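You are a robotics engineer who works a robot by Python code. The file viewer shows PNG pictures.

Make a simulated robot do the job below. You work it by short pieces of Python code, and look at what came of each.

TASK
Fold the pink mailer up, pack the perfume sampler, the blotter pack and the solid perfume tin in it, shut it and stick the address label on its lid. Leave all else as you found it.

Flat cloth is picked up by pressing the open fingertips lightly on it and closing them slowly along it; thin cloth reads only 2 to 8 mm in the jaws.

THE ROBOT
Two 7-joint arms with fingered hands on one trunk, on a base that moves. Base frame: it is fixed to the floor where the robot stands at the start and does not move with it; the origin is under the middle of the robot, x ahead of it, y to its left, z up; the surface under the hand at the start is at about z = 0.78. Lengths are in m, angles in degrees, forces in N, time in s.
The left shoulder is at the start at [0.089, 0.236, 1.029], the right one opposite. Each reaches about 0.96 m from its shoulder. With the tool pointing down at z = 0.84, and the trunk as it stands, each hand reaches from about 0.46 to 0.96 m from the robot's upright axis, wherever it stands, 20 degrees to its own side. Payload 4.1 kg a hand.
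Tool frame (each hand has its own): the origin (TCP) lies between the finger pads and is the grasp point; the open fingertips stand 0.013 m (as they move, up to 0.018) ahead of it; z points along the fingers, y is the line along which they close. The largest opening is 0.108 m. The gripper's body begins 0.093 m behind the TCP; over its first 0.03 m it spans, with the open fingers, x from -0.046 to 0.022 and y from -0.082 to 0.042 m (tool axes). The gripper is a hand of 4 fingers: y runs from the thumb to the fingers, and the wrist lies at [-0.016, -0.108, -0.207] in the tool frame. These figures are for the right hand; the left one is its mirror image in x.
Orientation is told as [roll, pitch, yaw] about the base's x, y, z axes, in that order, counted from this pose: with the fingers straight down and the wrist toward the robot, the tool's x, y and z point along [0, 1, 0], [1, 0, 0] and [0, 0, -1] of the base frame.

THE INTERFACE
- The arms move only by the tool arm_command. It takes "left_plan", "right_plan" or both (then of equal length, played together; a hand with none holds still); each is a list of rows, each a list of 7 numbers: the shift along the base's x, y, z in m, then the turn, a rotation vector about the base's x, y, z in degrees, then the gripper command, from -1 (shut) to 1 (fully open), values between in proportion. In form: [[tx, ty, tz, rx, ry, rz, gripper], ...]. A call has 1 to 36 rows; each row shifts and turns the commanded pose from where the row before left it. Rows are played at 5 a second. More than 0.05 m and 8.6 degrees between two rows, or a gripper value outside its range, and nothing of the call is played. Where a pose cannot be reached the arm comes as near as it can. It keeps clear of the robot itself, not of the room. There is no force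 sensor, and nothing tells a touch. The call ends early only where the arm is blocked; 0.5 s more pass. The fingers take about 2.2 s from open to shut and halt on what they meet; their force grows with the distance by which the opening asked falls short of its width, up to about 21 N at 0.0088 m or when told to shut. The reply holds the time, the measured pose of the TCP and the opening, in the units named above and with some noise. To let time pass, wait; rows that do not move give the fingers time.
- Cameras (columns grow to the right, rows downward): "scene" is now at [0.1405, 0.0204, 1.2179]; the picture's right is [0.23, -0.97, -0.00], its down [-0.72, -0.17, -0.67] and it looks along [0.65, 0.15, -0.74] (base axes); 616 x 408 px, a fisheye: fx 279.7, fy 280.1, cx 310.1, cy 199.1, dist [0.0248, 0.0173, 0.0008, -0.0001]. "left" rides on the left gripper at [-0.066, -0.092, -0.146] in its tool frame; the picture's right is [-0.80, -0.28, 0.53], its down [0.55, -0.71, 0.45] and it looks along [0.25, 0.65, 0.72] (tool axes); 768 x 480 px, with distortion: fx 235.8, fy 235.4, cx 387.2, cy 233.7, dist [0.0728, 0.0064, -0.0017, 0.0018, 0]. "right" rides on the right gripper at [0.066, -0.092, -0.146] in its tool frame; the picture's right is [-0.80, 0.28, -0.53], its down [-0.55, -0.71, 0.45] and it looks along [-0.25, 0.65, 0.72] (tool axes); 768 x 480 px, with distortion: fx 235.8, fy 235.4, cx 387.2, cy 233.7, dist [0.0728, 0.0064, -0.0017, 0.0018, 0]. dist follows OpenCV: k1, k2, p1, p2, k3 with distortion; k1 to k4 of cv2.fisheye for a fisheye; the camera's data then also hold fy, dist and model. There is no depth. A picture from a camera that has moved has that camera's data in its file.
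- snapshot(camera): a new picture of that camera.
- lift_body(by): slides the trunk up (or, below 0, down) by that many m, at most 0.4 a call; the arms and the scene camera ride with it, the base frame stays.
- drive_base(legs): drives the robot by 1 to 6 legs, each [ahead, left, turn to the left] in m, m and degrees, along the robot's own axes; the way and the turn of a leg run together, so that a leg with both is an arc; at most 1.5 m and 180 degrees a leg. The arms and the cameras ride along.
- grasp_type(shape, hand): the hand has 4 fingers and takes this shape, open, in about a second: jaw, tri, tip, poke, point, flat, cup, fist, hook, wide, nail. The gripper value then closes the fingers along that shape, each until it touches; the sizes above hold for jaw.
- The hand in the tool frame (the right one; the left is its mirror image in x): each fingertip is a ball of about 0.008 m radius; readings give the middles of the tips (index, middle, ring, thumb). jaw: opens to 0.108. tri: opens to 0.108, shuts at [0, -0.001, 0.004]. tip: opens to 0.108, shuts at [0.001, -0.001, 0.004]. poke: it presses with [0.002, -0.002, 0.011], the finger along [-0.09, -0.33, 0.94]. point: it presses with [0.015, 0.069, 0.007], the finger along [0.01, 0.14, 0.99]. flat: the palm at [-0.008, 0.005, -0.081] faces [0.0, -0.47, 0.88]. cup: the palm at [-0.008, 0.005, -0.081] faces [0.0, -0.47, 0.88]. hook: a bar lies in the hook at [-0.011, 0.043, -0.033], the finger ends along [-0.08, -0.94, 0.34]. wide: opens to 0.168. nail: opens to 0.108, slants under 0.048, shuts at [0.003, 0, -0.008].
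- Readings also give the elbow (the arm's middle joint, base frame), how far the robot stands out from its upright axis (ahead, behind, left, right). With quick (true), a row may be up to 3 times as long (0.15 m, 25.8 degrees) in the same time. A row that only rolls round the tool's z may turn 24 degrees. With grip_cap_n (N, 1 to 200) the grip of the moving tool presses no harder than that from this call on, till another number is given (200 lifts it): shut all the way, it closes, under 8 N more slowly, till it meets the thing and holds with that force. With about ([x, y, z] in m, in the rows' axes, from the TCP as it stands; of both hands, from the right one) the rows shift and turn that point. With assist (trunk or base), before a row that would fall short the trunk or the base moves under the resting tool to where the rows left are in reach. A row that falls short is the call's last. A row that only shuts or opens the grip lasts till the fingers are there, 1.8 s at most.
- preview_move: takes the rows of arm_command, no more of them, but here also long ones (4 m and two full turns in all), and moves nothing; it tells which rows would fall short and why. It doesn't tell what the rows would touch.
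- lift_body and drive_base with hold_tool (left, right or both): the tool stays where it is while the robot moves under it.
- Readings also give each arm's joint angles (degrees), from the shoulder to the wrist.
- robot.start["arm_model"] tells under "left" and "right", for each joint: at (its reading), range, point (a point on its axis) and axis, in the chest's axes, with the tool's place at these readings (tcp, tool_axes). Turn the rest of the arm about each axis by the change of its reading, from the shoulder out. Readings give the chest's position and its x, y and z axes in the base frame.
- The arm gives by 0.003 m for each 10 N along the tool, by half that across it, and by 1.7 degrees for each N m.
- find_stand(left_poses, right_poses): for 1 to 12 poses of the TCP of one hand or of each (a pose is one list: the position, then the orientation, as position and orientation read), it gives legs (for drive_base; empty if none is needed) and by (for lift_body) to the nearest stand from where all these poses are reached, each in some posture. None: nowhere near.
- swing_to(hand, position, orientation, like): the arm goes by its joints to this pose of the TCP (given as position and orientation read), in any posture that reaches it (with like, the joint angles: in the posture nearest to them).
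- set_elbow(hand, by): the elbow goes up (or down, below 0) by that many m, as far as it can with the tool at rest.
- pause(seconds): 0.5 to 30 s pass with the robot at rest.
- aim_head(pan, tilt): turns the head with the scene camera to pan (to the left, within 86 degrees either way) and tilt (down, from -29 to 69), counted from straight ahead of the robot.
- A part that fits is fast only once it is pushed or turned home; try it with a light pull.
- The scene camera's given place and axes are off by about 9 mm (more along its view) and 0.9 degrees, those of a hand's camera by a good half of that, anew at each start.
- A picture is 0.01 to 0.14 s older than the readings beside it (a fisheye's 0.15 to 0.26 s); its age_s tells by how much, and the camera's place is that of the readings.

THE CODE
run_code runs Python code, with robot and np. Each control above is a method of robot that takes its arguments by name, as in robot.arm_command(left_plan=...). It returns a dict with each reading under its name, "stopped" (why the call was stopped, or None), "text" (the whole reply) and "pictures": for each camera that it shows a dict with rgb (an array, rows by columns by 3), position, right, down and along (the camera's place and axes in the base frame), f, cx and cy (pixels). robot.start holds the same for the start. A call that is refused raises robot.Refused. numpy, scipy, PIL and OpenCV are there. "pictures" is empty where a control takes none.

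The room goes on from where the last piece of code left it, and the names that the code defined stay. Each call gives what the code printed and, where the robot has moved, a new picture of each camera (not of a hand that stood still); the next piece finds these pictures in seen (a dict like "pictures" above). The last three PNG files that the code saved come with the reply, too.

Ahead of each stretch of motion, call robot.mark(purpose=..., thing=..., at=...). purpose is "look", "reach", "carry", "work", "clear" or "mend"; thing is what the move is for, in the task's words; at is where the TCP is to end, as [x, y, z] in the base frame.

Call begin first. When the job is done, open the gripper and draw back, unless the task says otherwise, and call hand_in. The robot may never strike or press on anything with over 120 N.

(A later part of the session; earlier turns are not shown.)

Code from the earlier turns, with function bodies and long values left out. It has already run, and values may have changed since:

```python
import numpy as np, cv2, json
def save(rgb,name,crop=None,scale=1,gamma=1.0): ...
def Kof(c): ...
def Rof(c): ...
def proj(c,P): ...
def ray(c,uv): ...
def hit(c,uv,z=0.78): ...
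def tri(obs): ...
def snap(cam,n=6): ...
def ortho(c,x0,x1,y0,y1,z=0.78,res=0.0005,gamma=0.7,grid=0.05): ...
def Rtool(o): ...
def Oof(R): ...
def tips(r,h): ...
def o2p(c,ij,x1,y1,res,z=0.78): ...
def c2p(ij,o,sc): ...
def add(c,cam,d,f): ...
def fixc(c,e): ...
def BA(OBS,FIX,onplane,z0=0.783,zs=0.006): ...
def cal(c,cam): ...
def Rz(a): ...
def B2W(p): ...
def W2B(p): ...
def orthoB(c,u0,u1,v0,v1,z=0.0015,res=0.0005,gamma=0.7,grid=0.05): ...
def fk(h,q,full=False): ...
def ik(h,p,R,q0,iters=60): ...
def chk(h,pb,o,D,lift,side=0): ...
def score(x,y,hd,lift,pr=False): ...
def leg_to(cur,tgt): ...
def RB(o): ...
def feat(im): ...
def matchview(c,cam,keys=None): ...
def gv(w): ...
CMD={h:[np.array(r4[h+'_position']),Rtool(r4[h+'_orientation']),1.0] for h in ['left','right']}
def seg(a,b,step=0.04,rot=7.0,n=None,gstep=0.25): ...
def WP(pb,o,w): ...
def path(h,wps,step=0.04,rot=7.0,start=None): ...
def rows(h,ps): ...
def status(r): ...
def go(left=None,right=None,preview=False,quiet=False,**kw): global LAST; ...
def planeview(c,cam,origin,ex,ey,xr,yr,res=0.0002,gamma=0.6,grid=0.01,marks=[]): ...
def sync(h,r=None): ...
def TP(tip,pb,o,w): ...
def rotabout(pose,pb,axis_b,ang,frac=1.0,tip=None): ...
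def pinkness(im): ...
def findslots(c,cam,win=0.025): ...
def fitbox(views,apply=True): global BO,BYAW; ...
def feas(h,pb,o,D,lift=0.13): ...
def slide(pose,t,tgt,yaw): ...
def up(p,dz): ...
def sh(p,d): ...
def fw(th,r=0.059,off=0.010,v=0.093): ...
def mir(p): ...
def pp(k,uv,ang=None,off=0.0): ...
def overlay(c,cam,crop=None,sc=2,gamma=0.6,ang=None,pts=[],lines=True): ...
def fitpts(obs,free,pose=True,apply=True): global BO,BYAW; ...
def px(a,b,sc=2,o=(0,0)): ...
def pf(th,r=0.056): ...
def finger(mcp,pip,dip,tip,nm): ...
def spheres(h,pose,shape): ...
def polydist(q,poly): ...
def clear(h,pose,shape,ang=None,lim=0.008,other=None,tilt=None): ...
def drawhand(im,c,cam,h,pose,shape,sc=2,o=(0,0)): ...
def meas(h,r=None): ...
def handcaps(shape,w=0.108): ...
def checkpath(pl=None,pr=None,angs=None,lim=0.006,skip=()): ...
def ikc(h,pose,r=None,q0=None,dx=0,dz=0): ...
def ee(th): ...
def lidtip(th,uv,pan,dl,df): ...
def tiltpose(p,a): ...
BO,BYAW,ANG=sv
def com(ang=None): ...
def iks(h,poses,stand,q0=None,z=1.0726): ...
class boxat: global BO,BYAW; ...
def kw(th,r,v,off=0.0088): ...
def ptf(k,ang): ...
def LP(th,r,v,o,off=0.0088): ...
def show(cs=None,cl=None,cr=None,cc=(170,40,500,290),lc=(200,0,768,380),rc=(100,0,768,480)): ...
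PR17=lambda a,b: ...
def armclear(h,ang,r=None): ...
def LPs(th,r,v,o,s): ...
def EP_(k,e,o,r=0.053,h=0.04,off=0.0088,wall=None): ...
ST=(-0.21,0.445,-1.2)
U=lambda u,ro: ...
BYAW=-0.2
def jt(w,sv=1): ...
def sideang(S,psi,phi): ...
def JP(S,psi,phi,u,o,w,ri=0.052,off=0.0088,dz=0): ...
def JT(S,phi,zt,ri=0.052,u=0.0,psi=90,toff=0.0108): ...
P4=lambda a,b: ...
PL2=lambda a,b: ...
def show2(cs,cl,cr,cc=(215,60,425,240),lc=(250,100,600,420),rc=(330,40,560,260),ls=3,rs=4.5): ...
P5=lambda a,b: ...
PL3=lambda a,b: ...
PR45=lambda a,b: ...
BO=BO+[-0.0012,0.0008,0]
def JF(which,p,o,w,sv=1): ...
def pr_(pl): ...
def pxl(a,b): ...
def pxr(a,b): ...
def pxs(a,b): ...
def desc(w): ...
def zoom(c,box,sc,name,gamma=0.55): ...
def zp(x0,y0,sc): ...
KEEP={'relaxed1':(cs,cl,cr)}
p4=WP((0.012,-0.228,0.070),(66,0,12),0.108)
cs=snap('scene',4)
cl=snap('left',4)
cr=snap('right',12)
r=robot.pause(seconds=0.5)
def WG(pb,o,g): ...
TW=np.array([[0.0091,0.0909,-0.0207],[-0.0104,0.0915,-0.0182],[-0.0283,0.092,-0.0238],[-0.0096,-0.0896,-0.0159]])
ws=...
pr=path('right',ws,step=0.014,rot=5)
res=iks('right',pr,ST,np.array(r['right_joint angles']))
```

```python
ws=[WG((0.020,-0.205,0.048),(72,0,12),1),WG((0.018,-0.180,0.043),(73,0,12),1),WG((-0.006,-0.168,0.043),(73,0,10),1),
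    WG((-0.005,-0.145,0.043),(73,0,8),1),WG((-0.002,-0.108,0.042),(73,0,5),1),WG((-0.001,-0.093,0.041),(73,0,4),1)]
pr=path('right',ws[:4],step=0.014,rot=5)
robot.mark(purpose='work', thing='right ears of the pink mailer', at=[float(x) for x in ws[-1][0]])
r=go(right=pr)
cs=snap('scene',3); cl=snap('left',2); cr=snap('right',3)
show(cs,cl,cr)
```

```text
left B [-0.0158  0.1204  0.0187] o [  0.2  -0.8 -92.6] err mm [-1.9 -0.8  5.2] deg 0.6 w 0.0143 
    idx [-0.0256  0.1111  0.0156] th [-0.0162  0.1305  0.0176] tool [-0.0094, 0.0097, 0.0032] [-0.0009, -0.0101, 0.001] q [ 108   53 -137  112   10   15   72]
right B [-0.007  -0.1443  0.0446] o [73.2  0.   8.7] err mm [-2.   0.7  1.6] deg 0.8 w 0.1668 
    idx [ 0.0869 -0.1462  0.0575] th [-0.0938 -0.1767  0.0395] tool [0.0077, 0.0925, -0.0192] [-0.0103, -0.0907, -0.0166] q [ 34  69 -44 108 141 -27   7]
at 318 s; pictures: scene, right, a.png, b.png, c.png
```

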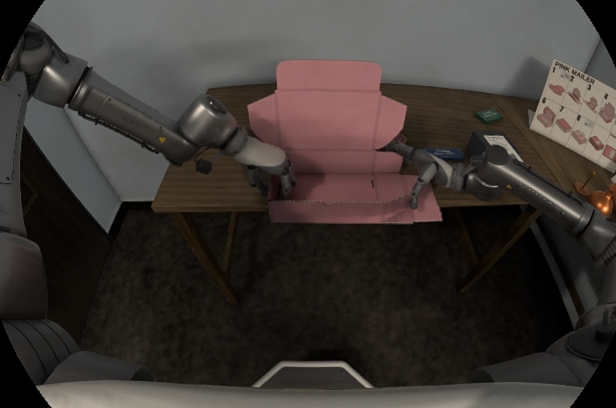

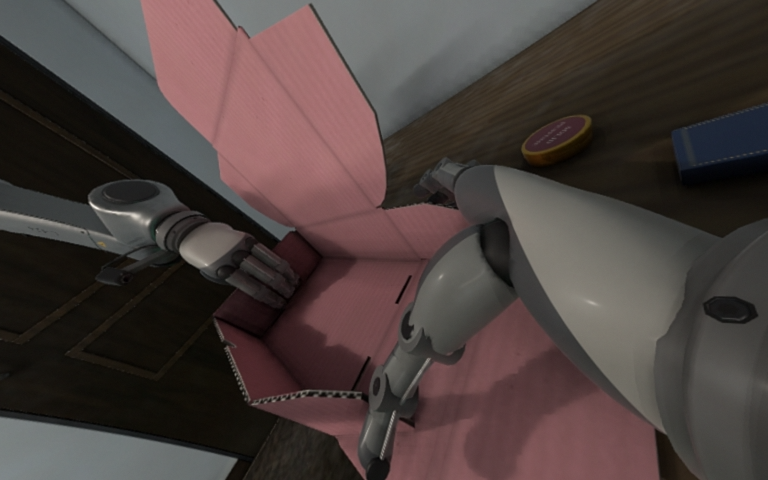

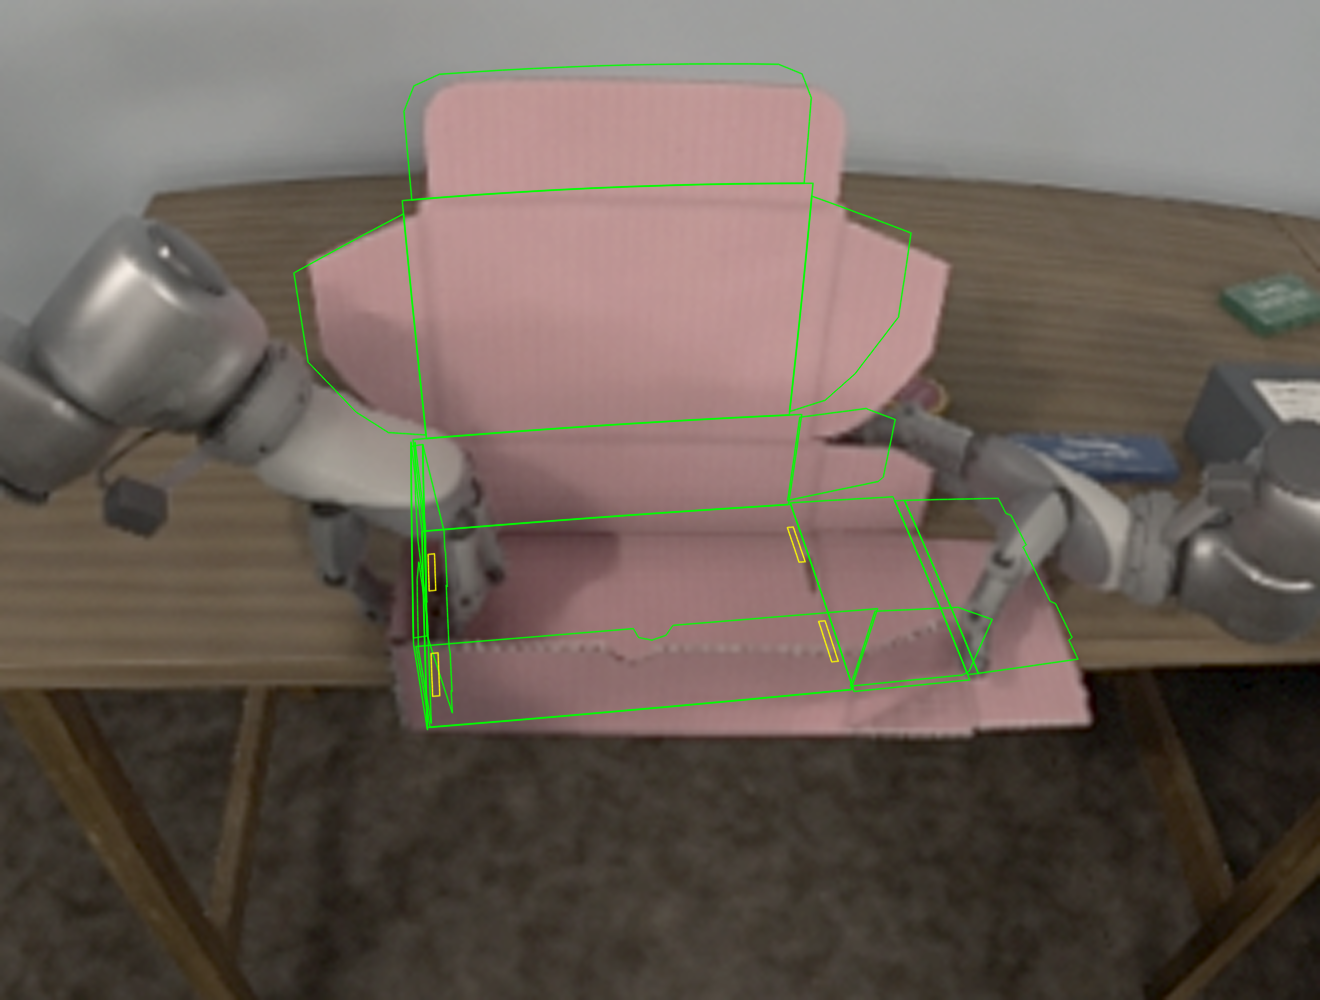

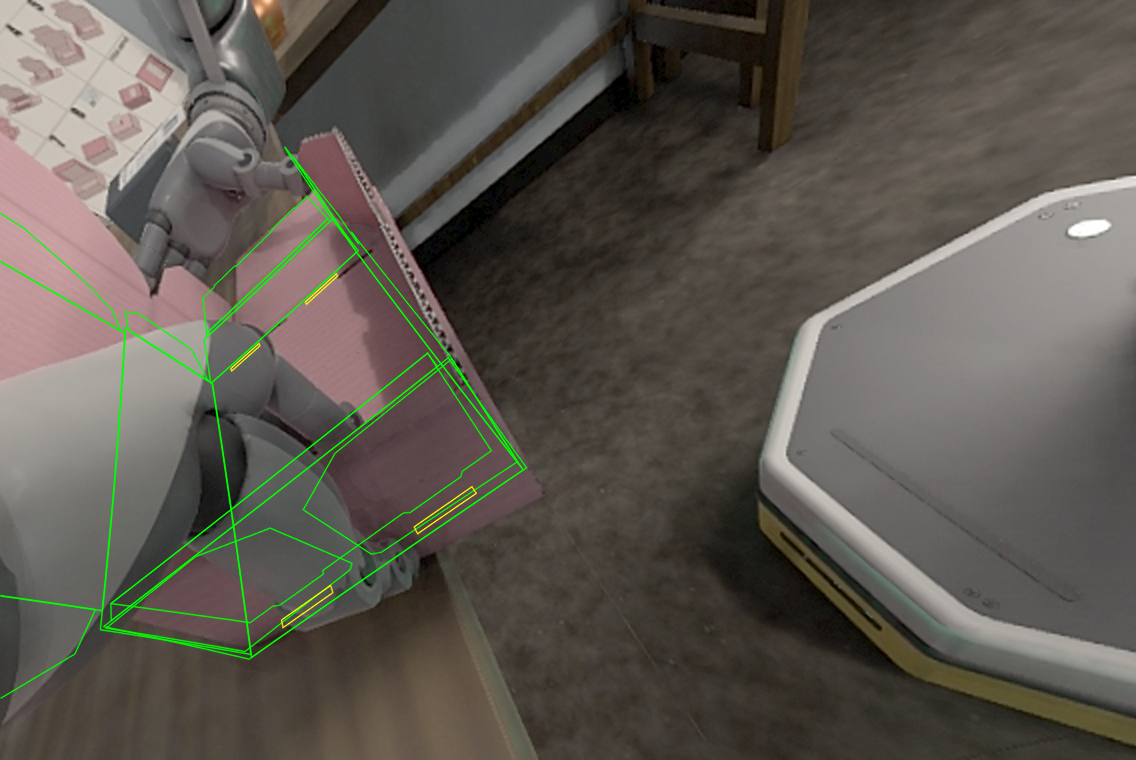

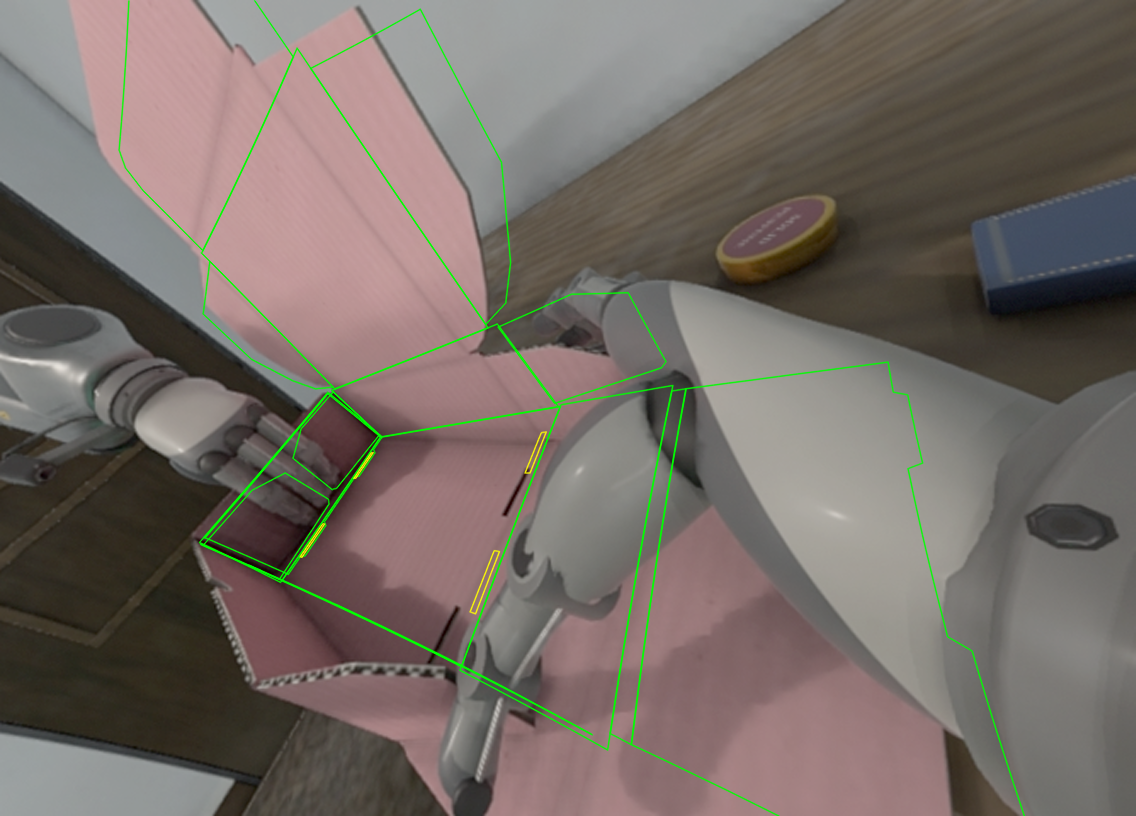

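```python
ANG.update(eFR=40,eKR=15)
obs=[(cs,'scene','base',(-0.0765,0.1195),pxs(412,732)),
     (cs,'scene','iR',(-0.071,-0.2675),pxs(1090,722)),
     (cs,'scene','oR',(-0.078,-0.1915),pxs(973,736)),
     (cs,'scene','lid',(0.2965,0.11),pxs(420,199)),
     (cs,'scene','lid',(0.2965,-0.11),pxs(846,207)),
     (cs,'scene','fL',(0.267,0.1715),pxs(309,263)),
     (cs,'scene','fR',(0.267,-0.1715),pxs(950,264)),
     (cl,'left','oL',(-0.078,0.1195),pxl(543,490)),
     (cl,'left','F',(-0.1475,-0.118),pxl(337,130)),
     (cr,'right','F',(-0.1475,-0.118),pxr(254,686)),
     (cr,'right','F',(-0.1475,0.118),pxr(195,538)),
     (cr,'right','base',(0.026,-0.114),pxr(505,515)),
     (cr,'right','base',(-0.026,-0.114),pxr(457,607)),
     (cr,'right','fR',(0.267,-0.1715),pxr(357,8)),
     (cr,'right','eFR',(-0.083,-0.1895),pxr(532,722)),
     (cs,'scene','eKR',(0.13,-0.1895),pxs(933,468)),
     ]
fitpts(obs,['K','F','eFR','eKR'],pose=True)
print(BO,BYAW,{k:round(float(v),1) for k,v in ANG.items()})
status(r)
show(cs,cl,cr)
```

```text
shift mm [-15.4   1.4] turn -7.9 {'K': np.float64(87.0), 'F': np.float64(88.6), 'eFR': np.float64(29.3), 'eKR': np.float64(-5.4)} res [-2.2 -1.9 -1.1  1.6 -1.8  0.5  0.6  0.4  0.3  1.1  0.4  0.6  0.   1.6 -2.6  0.6 -0.3 -2.9  1.7  1.6  2.2  0.6  2.2  1.3  2.5  2.5  4.3  8.3  2.8 -0.  -0.3
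  0.1]
[0.3431 0.4025 0.78  ] -3.083539336728217 {'base': 0.0, 'F': 88.6, 'K': 87.0, 'lid': -3.0, 'T': 0.0, 'eFL': 90.0, 'eKL': 90.0, 'oL': 90.3, 'sL': 84.0, 'iL': 90.0, 'fL': 13.4, 'eFR': 29.3, 'eKR': -5.4, 'oR': 0.0, 'sR': 0.0, 'iR': 0.0, 'fR': 0.0, 'tilt': 0.0, 'rock': 0.0}
left B [-0.0168  0.1165  0.0187] o [  0.2  -0.8 -84.6] err mm [-1.7 -1.1  5.2] deg 0.6 w 0.0143 
    idx [-0.0253  0.1059  0.0156] th [-0.0187  0.1265  0.0176] tool [-0.0094, 0.0097, 0.0032] [-0.0009, -0.0101, 0.001] q [ 108   53 -137  112   10   15   72]
right B [ 0.0285 -0.1444  0.0446] o [73.2  0.  16.7] err mm [-2.1  0.4  1.6] deg 0.8 w 0.1668 
    idx [ 0.1217 -0.1334  0.0575] th [-0.053  -0.1885  0.0395] tool [0.0077, 0.0925, -0.0192] [-0.0103, -0.0907, -0.0166] q [ 34  69 -44 108 141 -27   7]
at 318 s; pictures: a.png, b.png, c.png
```

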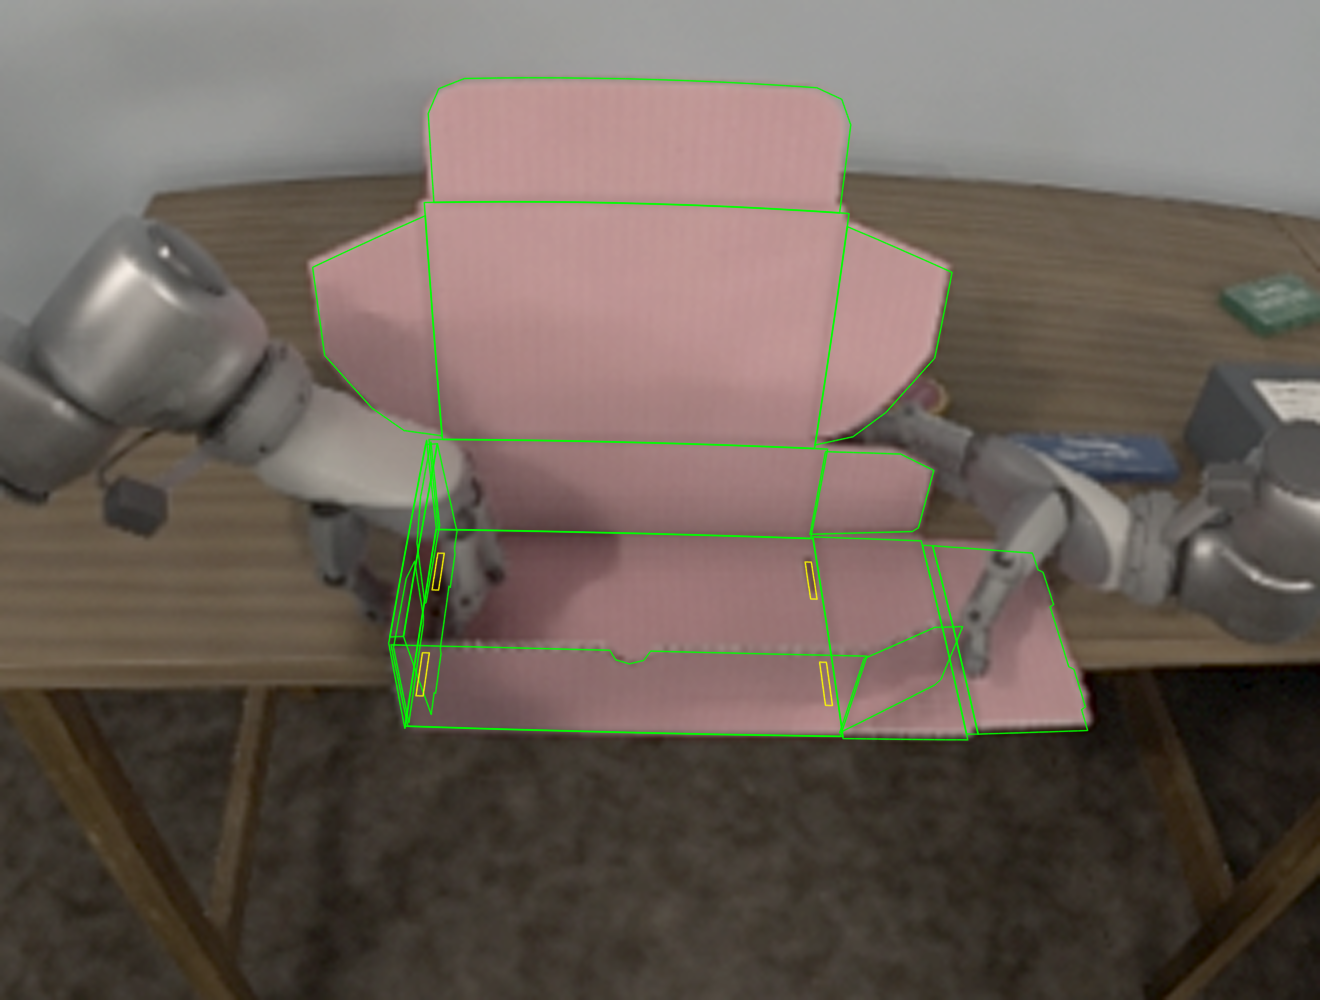

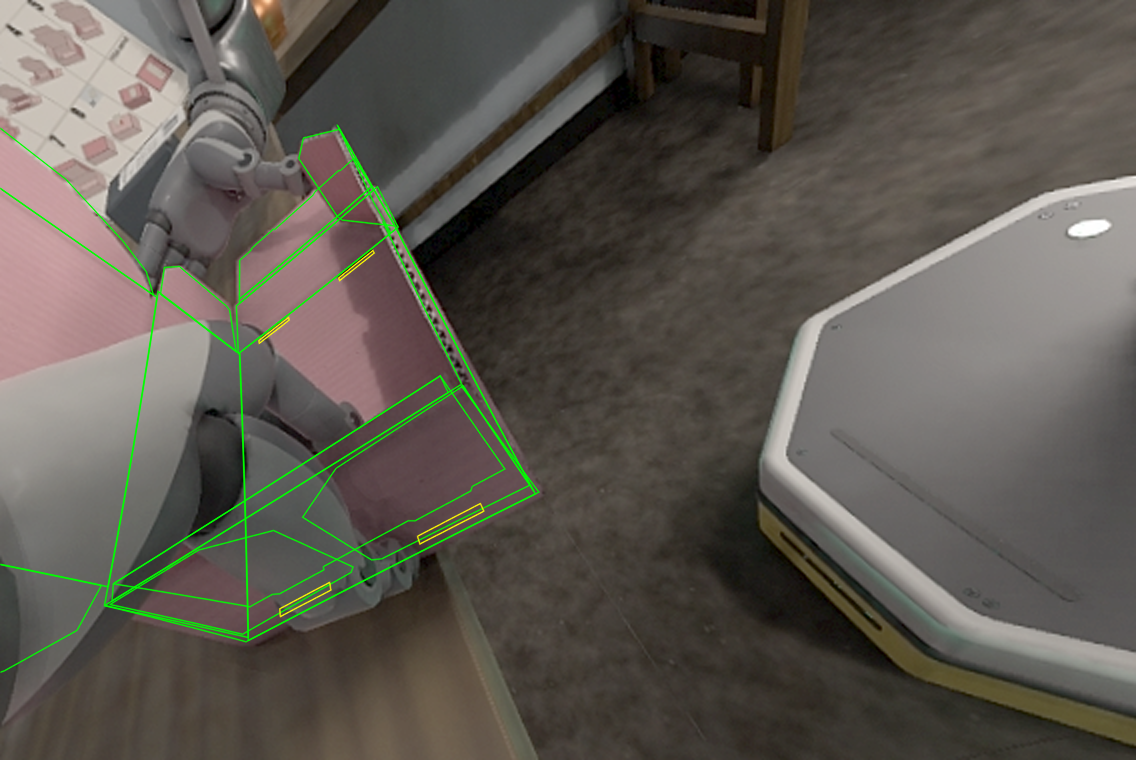

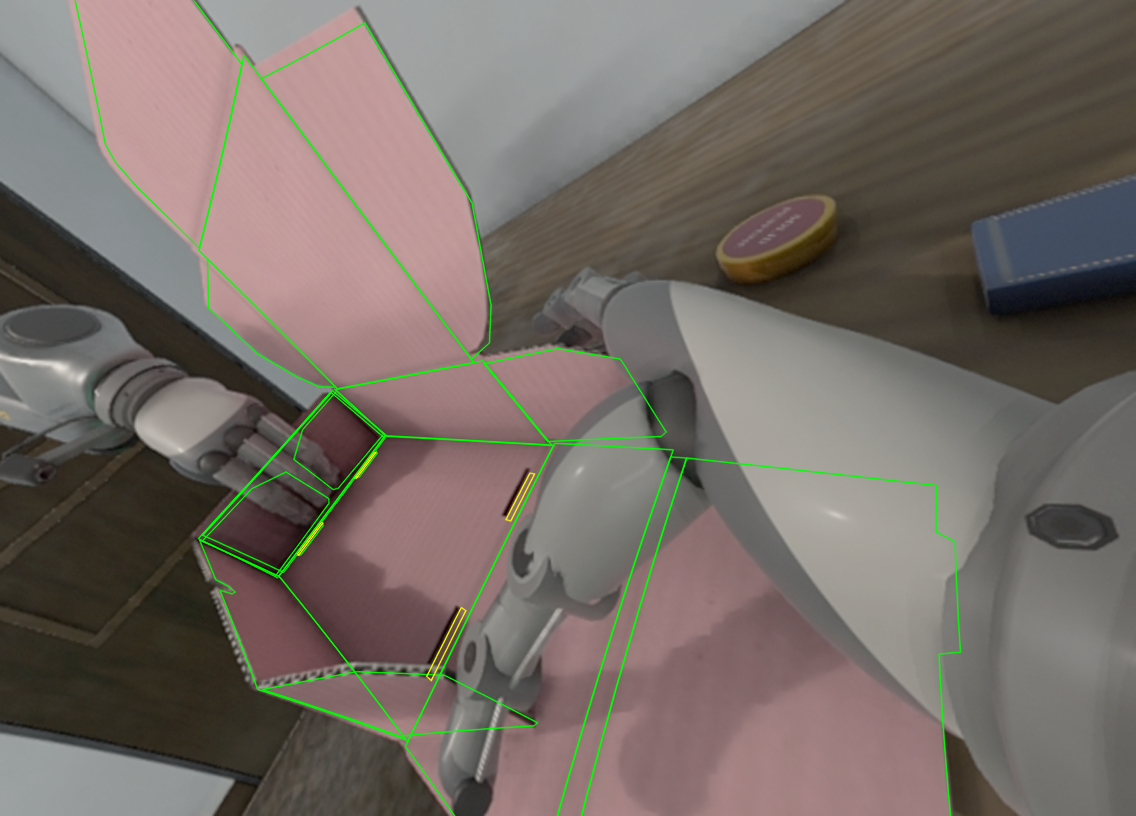

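```python
e0=WG((0.016,-0.160,0.045),(73,0,10),1)
e1=WG((-0.001,-0.162,0.045),(73,0,3),1)
for w in (e0,e1): print(np.round([W2B(w[0]+w[1]@t) for t in TW],3).tolist())
pr=path('right',[e0,e1],step=0.01,rot=4)
go(right=pr,preview=True)
robot.mark(purpose='work', thing='right ears of the pink mailer', at=[float(x) for x in e1[0]])
r=go(right=pr)
ANG.update(eFR=10,eKR=5)
cs=snap('scene',3); cl=snap('left',2); cr=snap('right',3)
show(cs,cl,cr)
```

```text
[[0.108, -0.161, 0.06], [0.11, -0.164, 0.04], [0.112, -0.175, 0.025], [-0.069, -0.193, 0.04]]
[[0.091, -0.174, 0.06], [0.091, -0.178, 0.04], [0.092, -0.188, 0.025], [-0.09, -0.185, 0.04]]
5 rows; every row is in reach
right fingertips at the last pose, as now bent (base frame): [[0.424, 0.225, 0.839], [0.423, 0.221, 0.821], [0.424, 0.211, 0.806], [0.241, 0.222, 0.82]]
left B [-0.0171  0.1163  0.0183] o [  0.3  -0.8 -84.9] err mm [-2.  -1.3  4.8] deg 0.9 w 0.0147 
    idx [-0.0236  0.1067  0.0164] th [-0.0189  0.1263  0.0172] tool [-0.0073, 0.009, 0.002] [-0.0009, -0.0101, 0.001] q [ 108   53 -137  112    9   15   72]
right B [-0.0031 -0.1628  0.0471] o [73.   0.   3.4] err mm [-2.1 -0.8  2.1] deg 0.4 w 0.1669 
    idx [ 0.0902 -0.1734  0.0601] th [-0.0925 -0.187   0.0421] tool [0.0077, 0.0925, -0.0192] [-0.0103, -0.0907, -0.0166] q [ 30  79 -49 122 141  -4  10]
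at 320 s; pictures: scene, right, a.png, b.png, c.png
```

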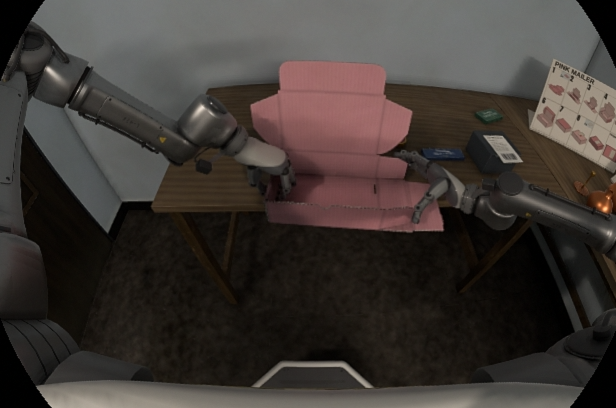

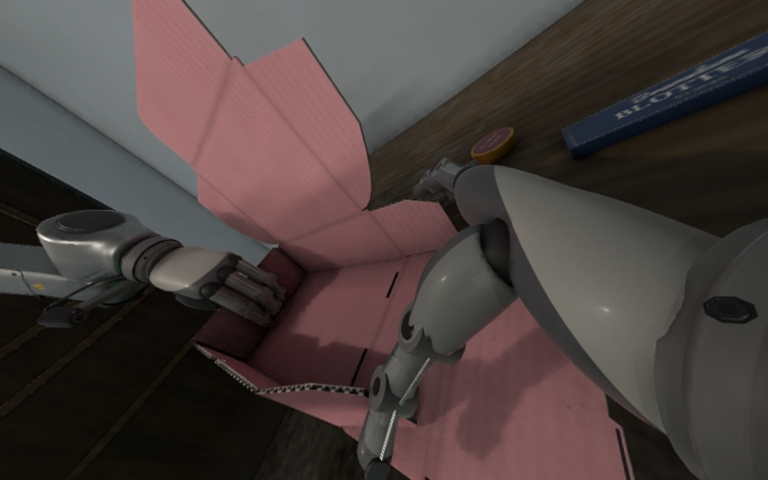

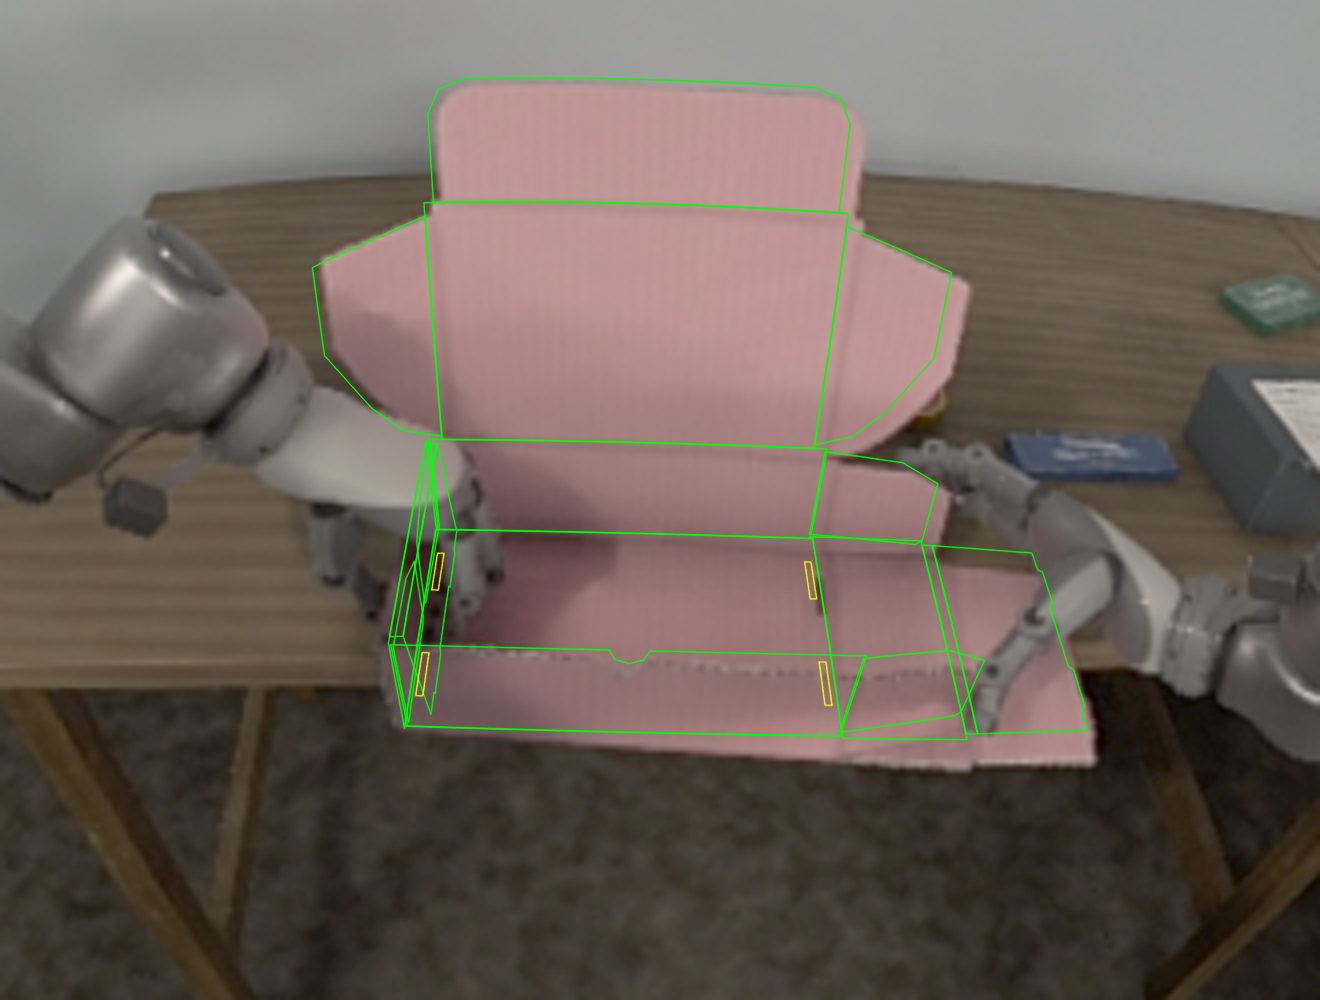

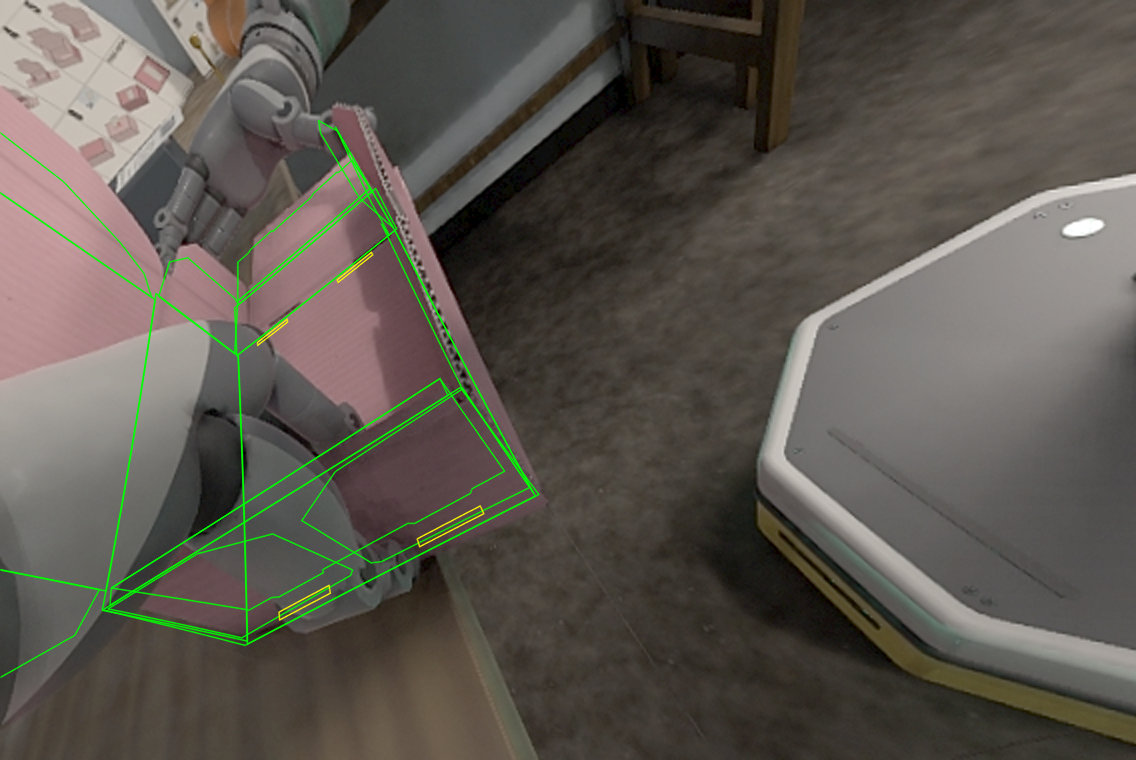

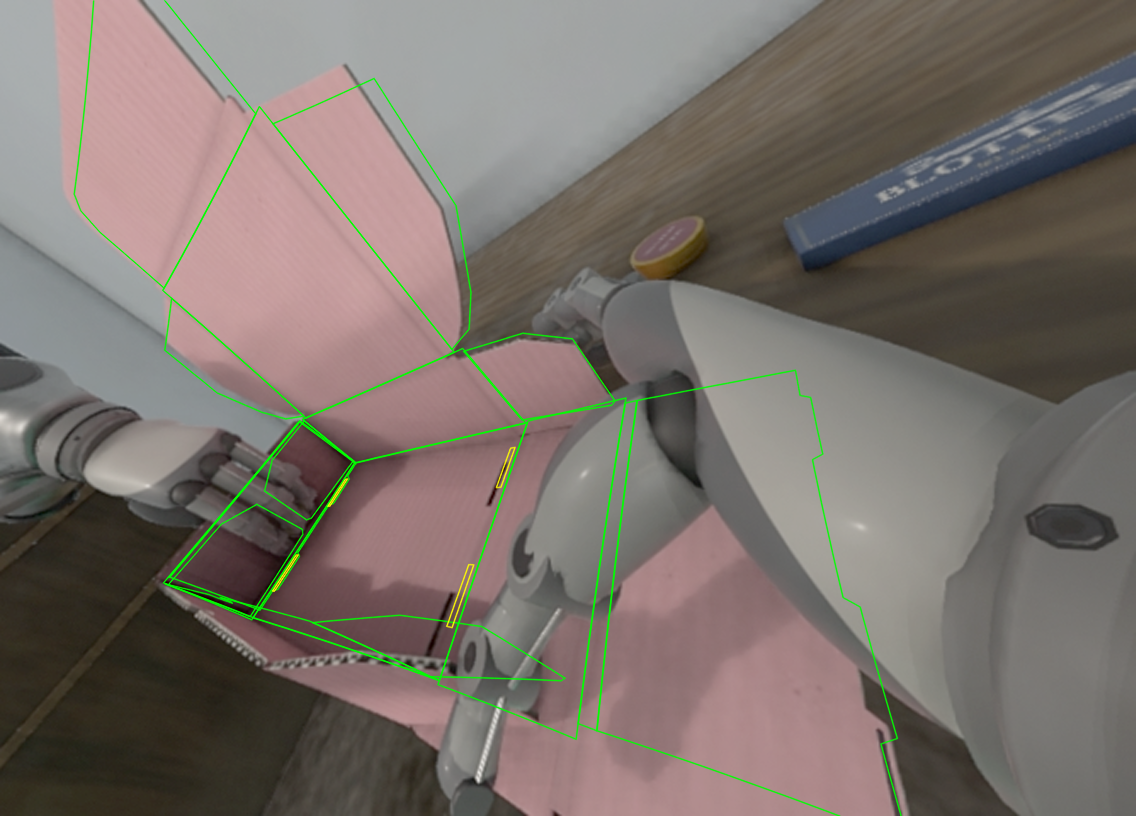

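```python
ANG.update(eFR=20,eKR=0)
obs=[(cs,'scene','base',(-0.0765,0.1195),pxs(402,727)),
     (cs,'scene','iR',(-0.071,-0.2675),pxs(1096,763)),
     (cs,'scene','oR',(-0.078,-0.1915),pxs(971,770)),
     (cs,'scene','lid',(0.2965,-0.11),pxs(865,220)),
     (cs,'scene','fL',(0.267,0.1715),pxs(322,261)),
     (cs,'scene','fR',(0.267,-0.1715),pxs(971,286)),
     (cl,'left','oL',(-0.078,0.1195),pxl(547,500)),
     (cl,'left','F',(-0.1475,-0.118),pxl(360,112)),
     (cr,'right','F',(-0.1475,-0.118),pxr(266,666)),
     (cr,'right','F',(-0.1475,0.118),pxr(160,584)),
     (cr,'right','base',(0.026,-0.114),pxr(489,505)),
     (cr,'right','base',(-0.026,-0.114),pxr(452,593)),
     (cr,'right','fR',(0.267,-0.1715),pxr(345,66)),
     (cr,'right','eFR',(-0.083,-0.1895),pxr(536,718)),
     (cs,'scene','eKR',(0.13,-0.1895),pxs(950,495)),
     (cr,'right','eKR',(0.13,-0.1895),pxr(573,343)),
     ]
fitpts(obs,['K','F','eFR','eKR'],pose=True)
print(BO,BYAW,{k:round(float(v),1) for k,v in ANG.items()})
status(r)
print(np.round([W2B(t) for t in tips(r,'right')],4))
print([ (k,np.round(W2B(pp(k,uv)),4)) for k,uv in [('eFR',(-0.13,-0.1895)),('eKR',(0.13,-0.1895))]])
```

```text
shift mm [-8.2  0.8] turn -3.8 {'K': np.float64(87.4), 'F': np.float64(88.2), 'eFR': np.float64(16.2), 'eKR': np.float64(-6.1)} res [-2.1 -0.8 -2.3  0.7 -2.3 -0.3 -0.6  2.  -0.4  0.7 -0.8  1.4 -1.4  2.1 -0.5 -2.3  3.3  2.3  0.9 -0.2  1.7  1.2  2.3  2.   4.6  9.5  2.9  0.1 -1.1 -1.   2.8
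  1.4]
[0.3349 0.4032 0.78  ] -6.888329545736292 {'base': 0.0, 'F': 88.2, 'K': 87.4, 'lid': -3.0, 'T': 0.0, 'eFL': 90.0, 'eKL': 90.0, 'oL': 90.3, 'sL': 84.0, 'iL': 90.0, 'fL': 13.4, 'eFR': 16.2, 'eKR': -6.1, 'oR': 0.0, 'sR': 0.0, 'iR': 0.0, 'fR': 0.0, 'tilt': 0.0, 'rock': 0.0}
left B [-0.0166  0.1151  0.0183] o [  0.3  -0.8 -81.1] err mm [-1.9 -1.4  4.8] deg 0.9 w 0.0147 
    idx [-0.0224  0.105   0.0164] th [-0.019   0.1249  0.0172] tool [-0.0073, 0.009, 0.002] [-0.0009, -0.0101, 0.001] q [ 108   53 -137  112    9   15   72]
right B [ 0.0159 -0.1624  0.0471] o [73.   0.   7.2] err mm [-2.  -0.9  2.1] deg 0.4 w 0.1669 
    idx [ 0.1097 -0.1668  0.0601] th [-0.0717 -0.1925  0.0421] tool [0.0077, 0.0925, -0.0192] [-0.0103, -0.0907, -0.0166] q [ 30  79 -49 122 141  -4  10]
[[ 0.1097 -0.1668  0.0601]
 [ 0.1093 -0.1712  0.0425]
 [ 0.1111 -0.1817  0.027 ]
 [-0.0717 -0.1925  0.0421]]
[('eFR', array([[-0.3193, -0.6327, -0.7249]])), ('eKR', array([[-0.1755, -0.6179, -0.7259]]))]
at 320 s; pictures: none, as the robot has not moved
```

```python
BO=np.array([0.3431,0.4025,0.78]); BYAW=-3.08
def gw(w): return 2*w/0.168-1
ks=[WG((-0.001,-0.175,0.045),(73,0,3),gw(0.135))+[dict(n=3)],WG((0,-0.180,0.045),(73,0,3),gw(0.108))+[dict(n=2)],
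    WG((0.001,-0.171,0.045),(73,0,3),gw(0.068))+[dict(n=4)],WG((0.001,-0.158,0.045),(73,0,3),gw(0.048))+[dict(n=3)]]
pr=path('right',ks)
r=go(right=pr)
print(r['right_fingertips'])
ANG.update(eFR=60,eKR=60)
cs=snap('scene',3); cl=snap('left',2); cr=snap('right',3)
show(cs,cl,cr)
```

```text
left B [-0.0167  0.1186  0.0173] o [  0.2  -0.7 -84.7] err mm [-1.5  1.   3.8] deg 0.8 w 0.0152 
    idx [-0.025   0.1073  0.016 ] th [-0.0185  0.1285  0.0162] tool [-0.0093, 0.0104, 0.0014] [-0.0009, -0.0101, 0.001] q [ 108   53 -137  112   10   15   72]
right B [-0.     -0.1574  0.0467] o [73.2  0.2  3.1] err mm [-1.   0.6  1.7] deg 0.3 w 0.0826 
    idx [ 0.0452 -0.1475  0.0527] th [-0.0466 -0.1573  0.0411] tool [0.0081, 0.0457, 0.0054] [-0.0048, -0.0465, 0.0042] q [ 32  79 -51 123 140  -2  11]
[[0.0081, 0.0457, 0.0054], [-0.0105, 0.0432, 0.0041], [-0.028, 0.0416, 0.0001], [-0.0048, -0.0465, 0.0042]]
at 323 s; pictures: scene, right, a.png, b.png, c.png
```

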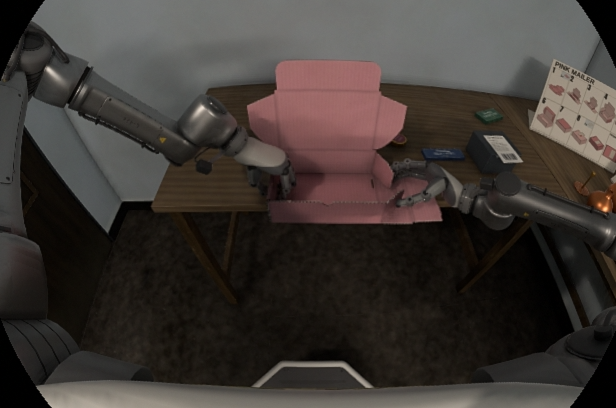

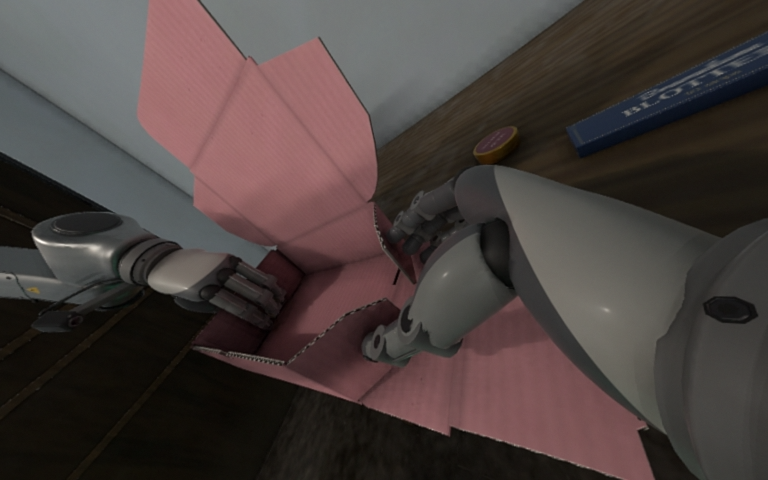

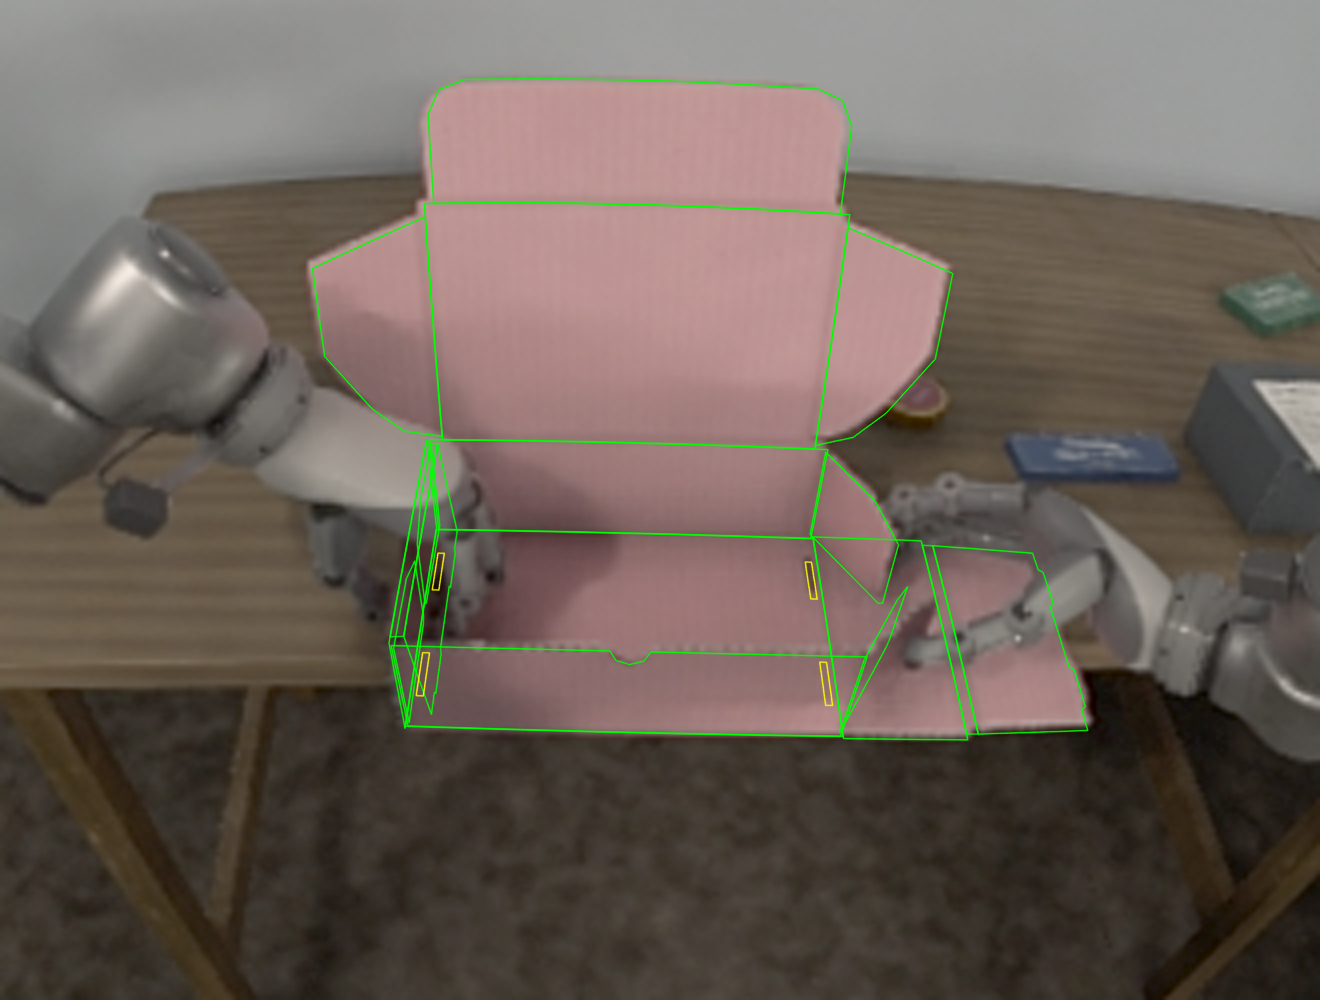

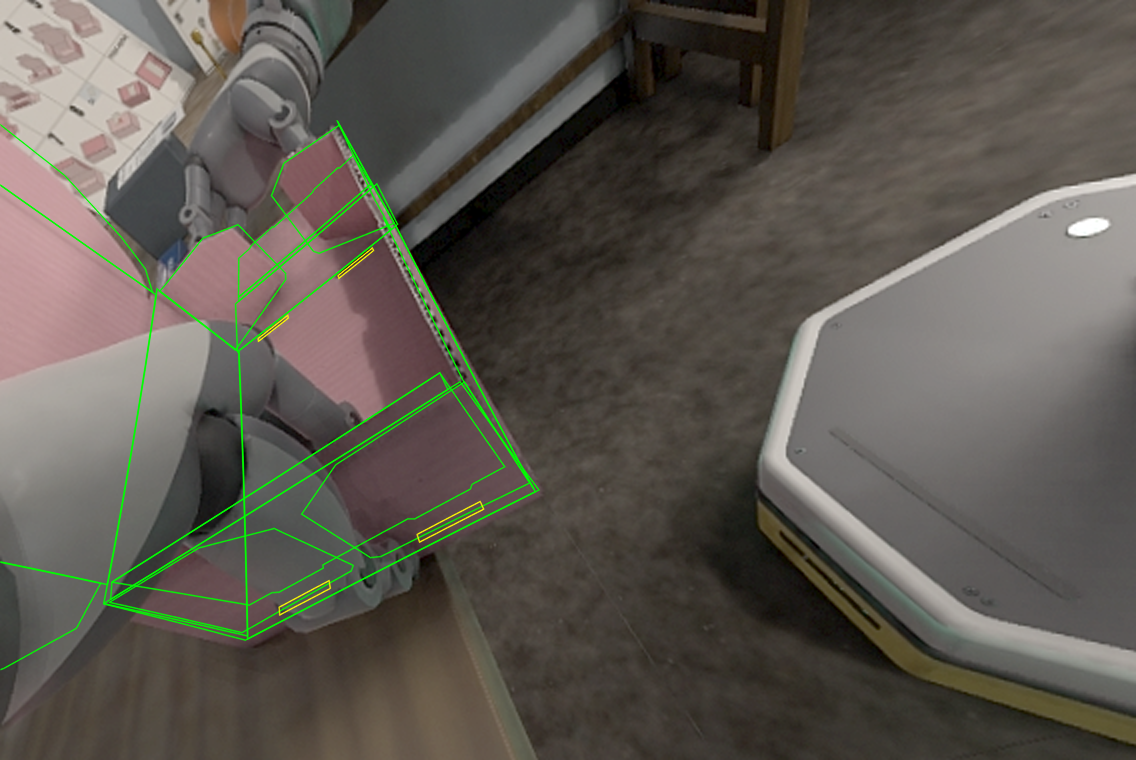

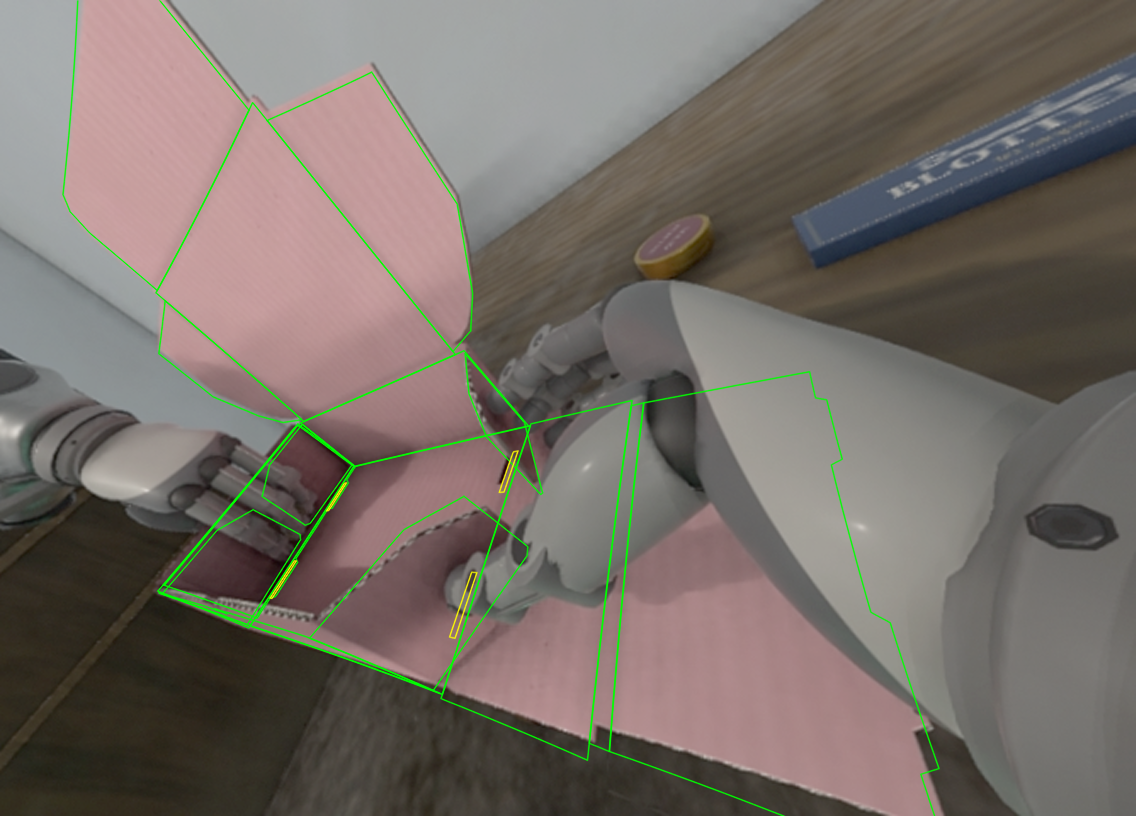

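```python
r=robot.pause(seconds=0.7)
print(r['right_fingertips'],r['right_grip_width'],CMD['right'][2],r['left_grip_width'])
cs=snap('scene',3); cl=snap('left',2); cr=snap('right',3)
show(cs,cl,cr)
```

```text
[[0.0085, 0.0435, 0.0055], [-0.01, 0.0426, 0.0042], [-0.0278, 0.0397, -0.0001], [-0.0045, -0.0442, 0.0041]] 0.078 -0.4285714285714286 0.0151
at 324 s; pictures: scene, right, a.png, b.png, c.png
```

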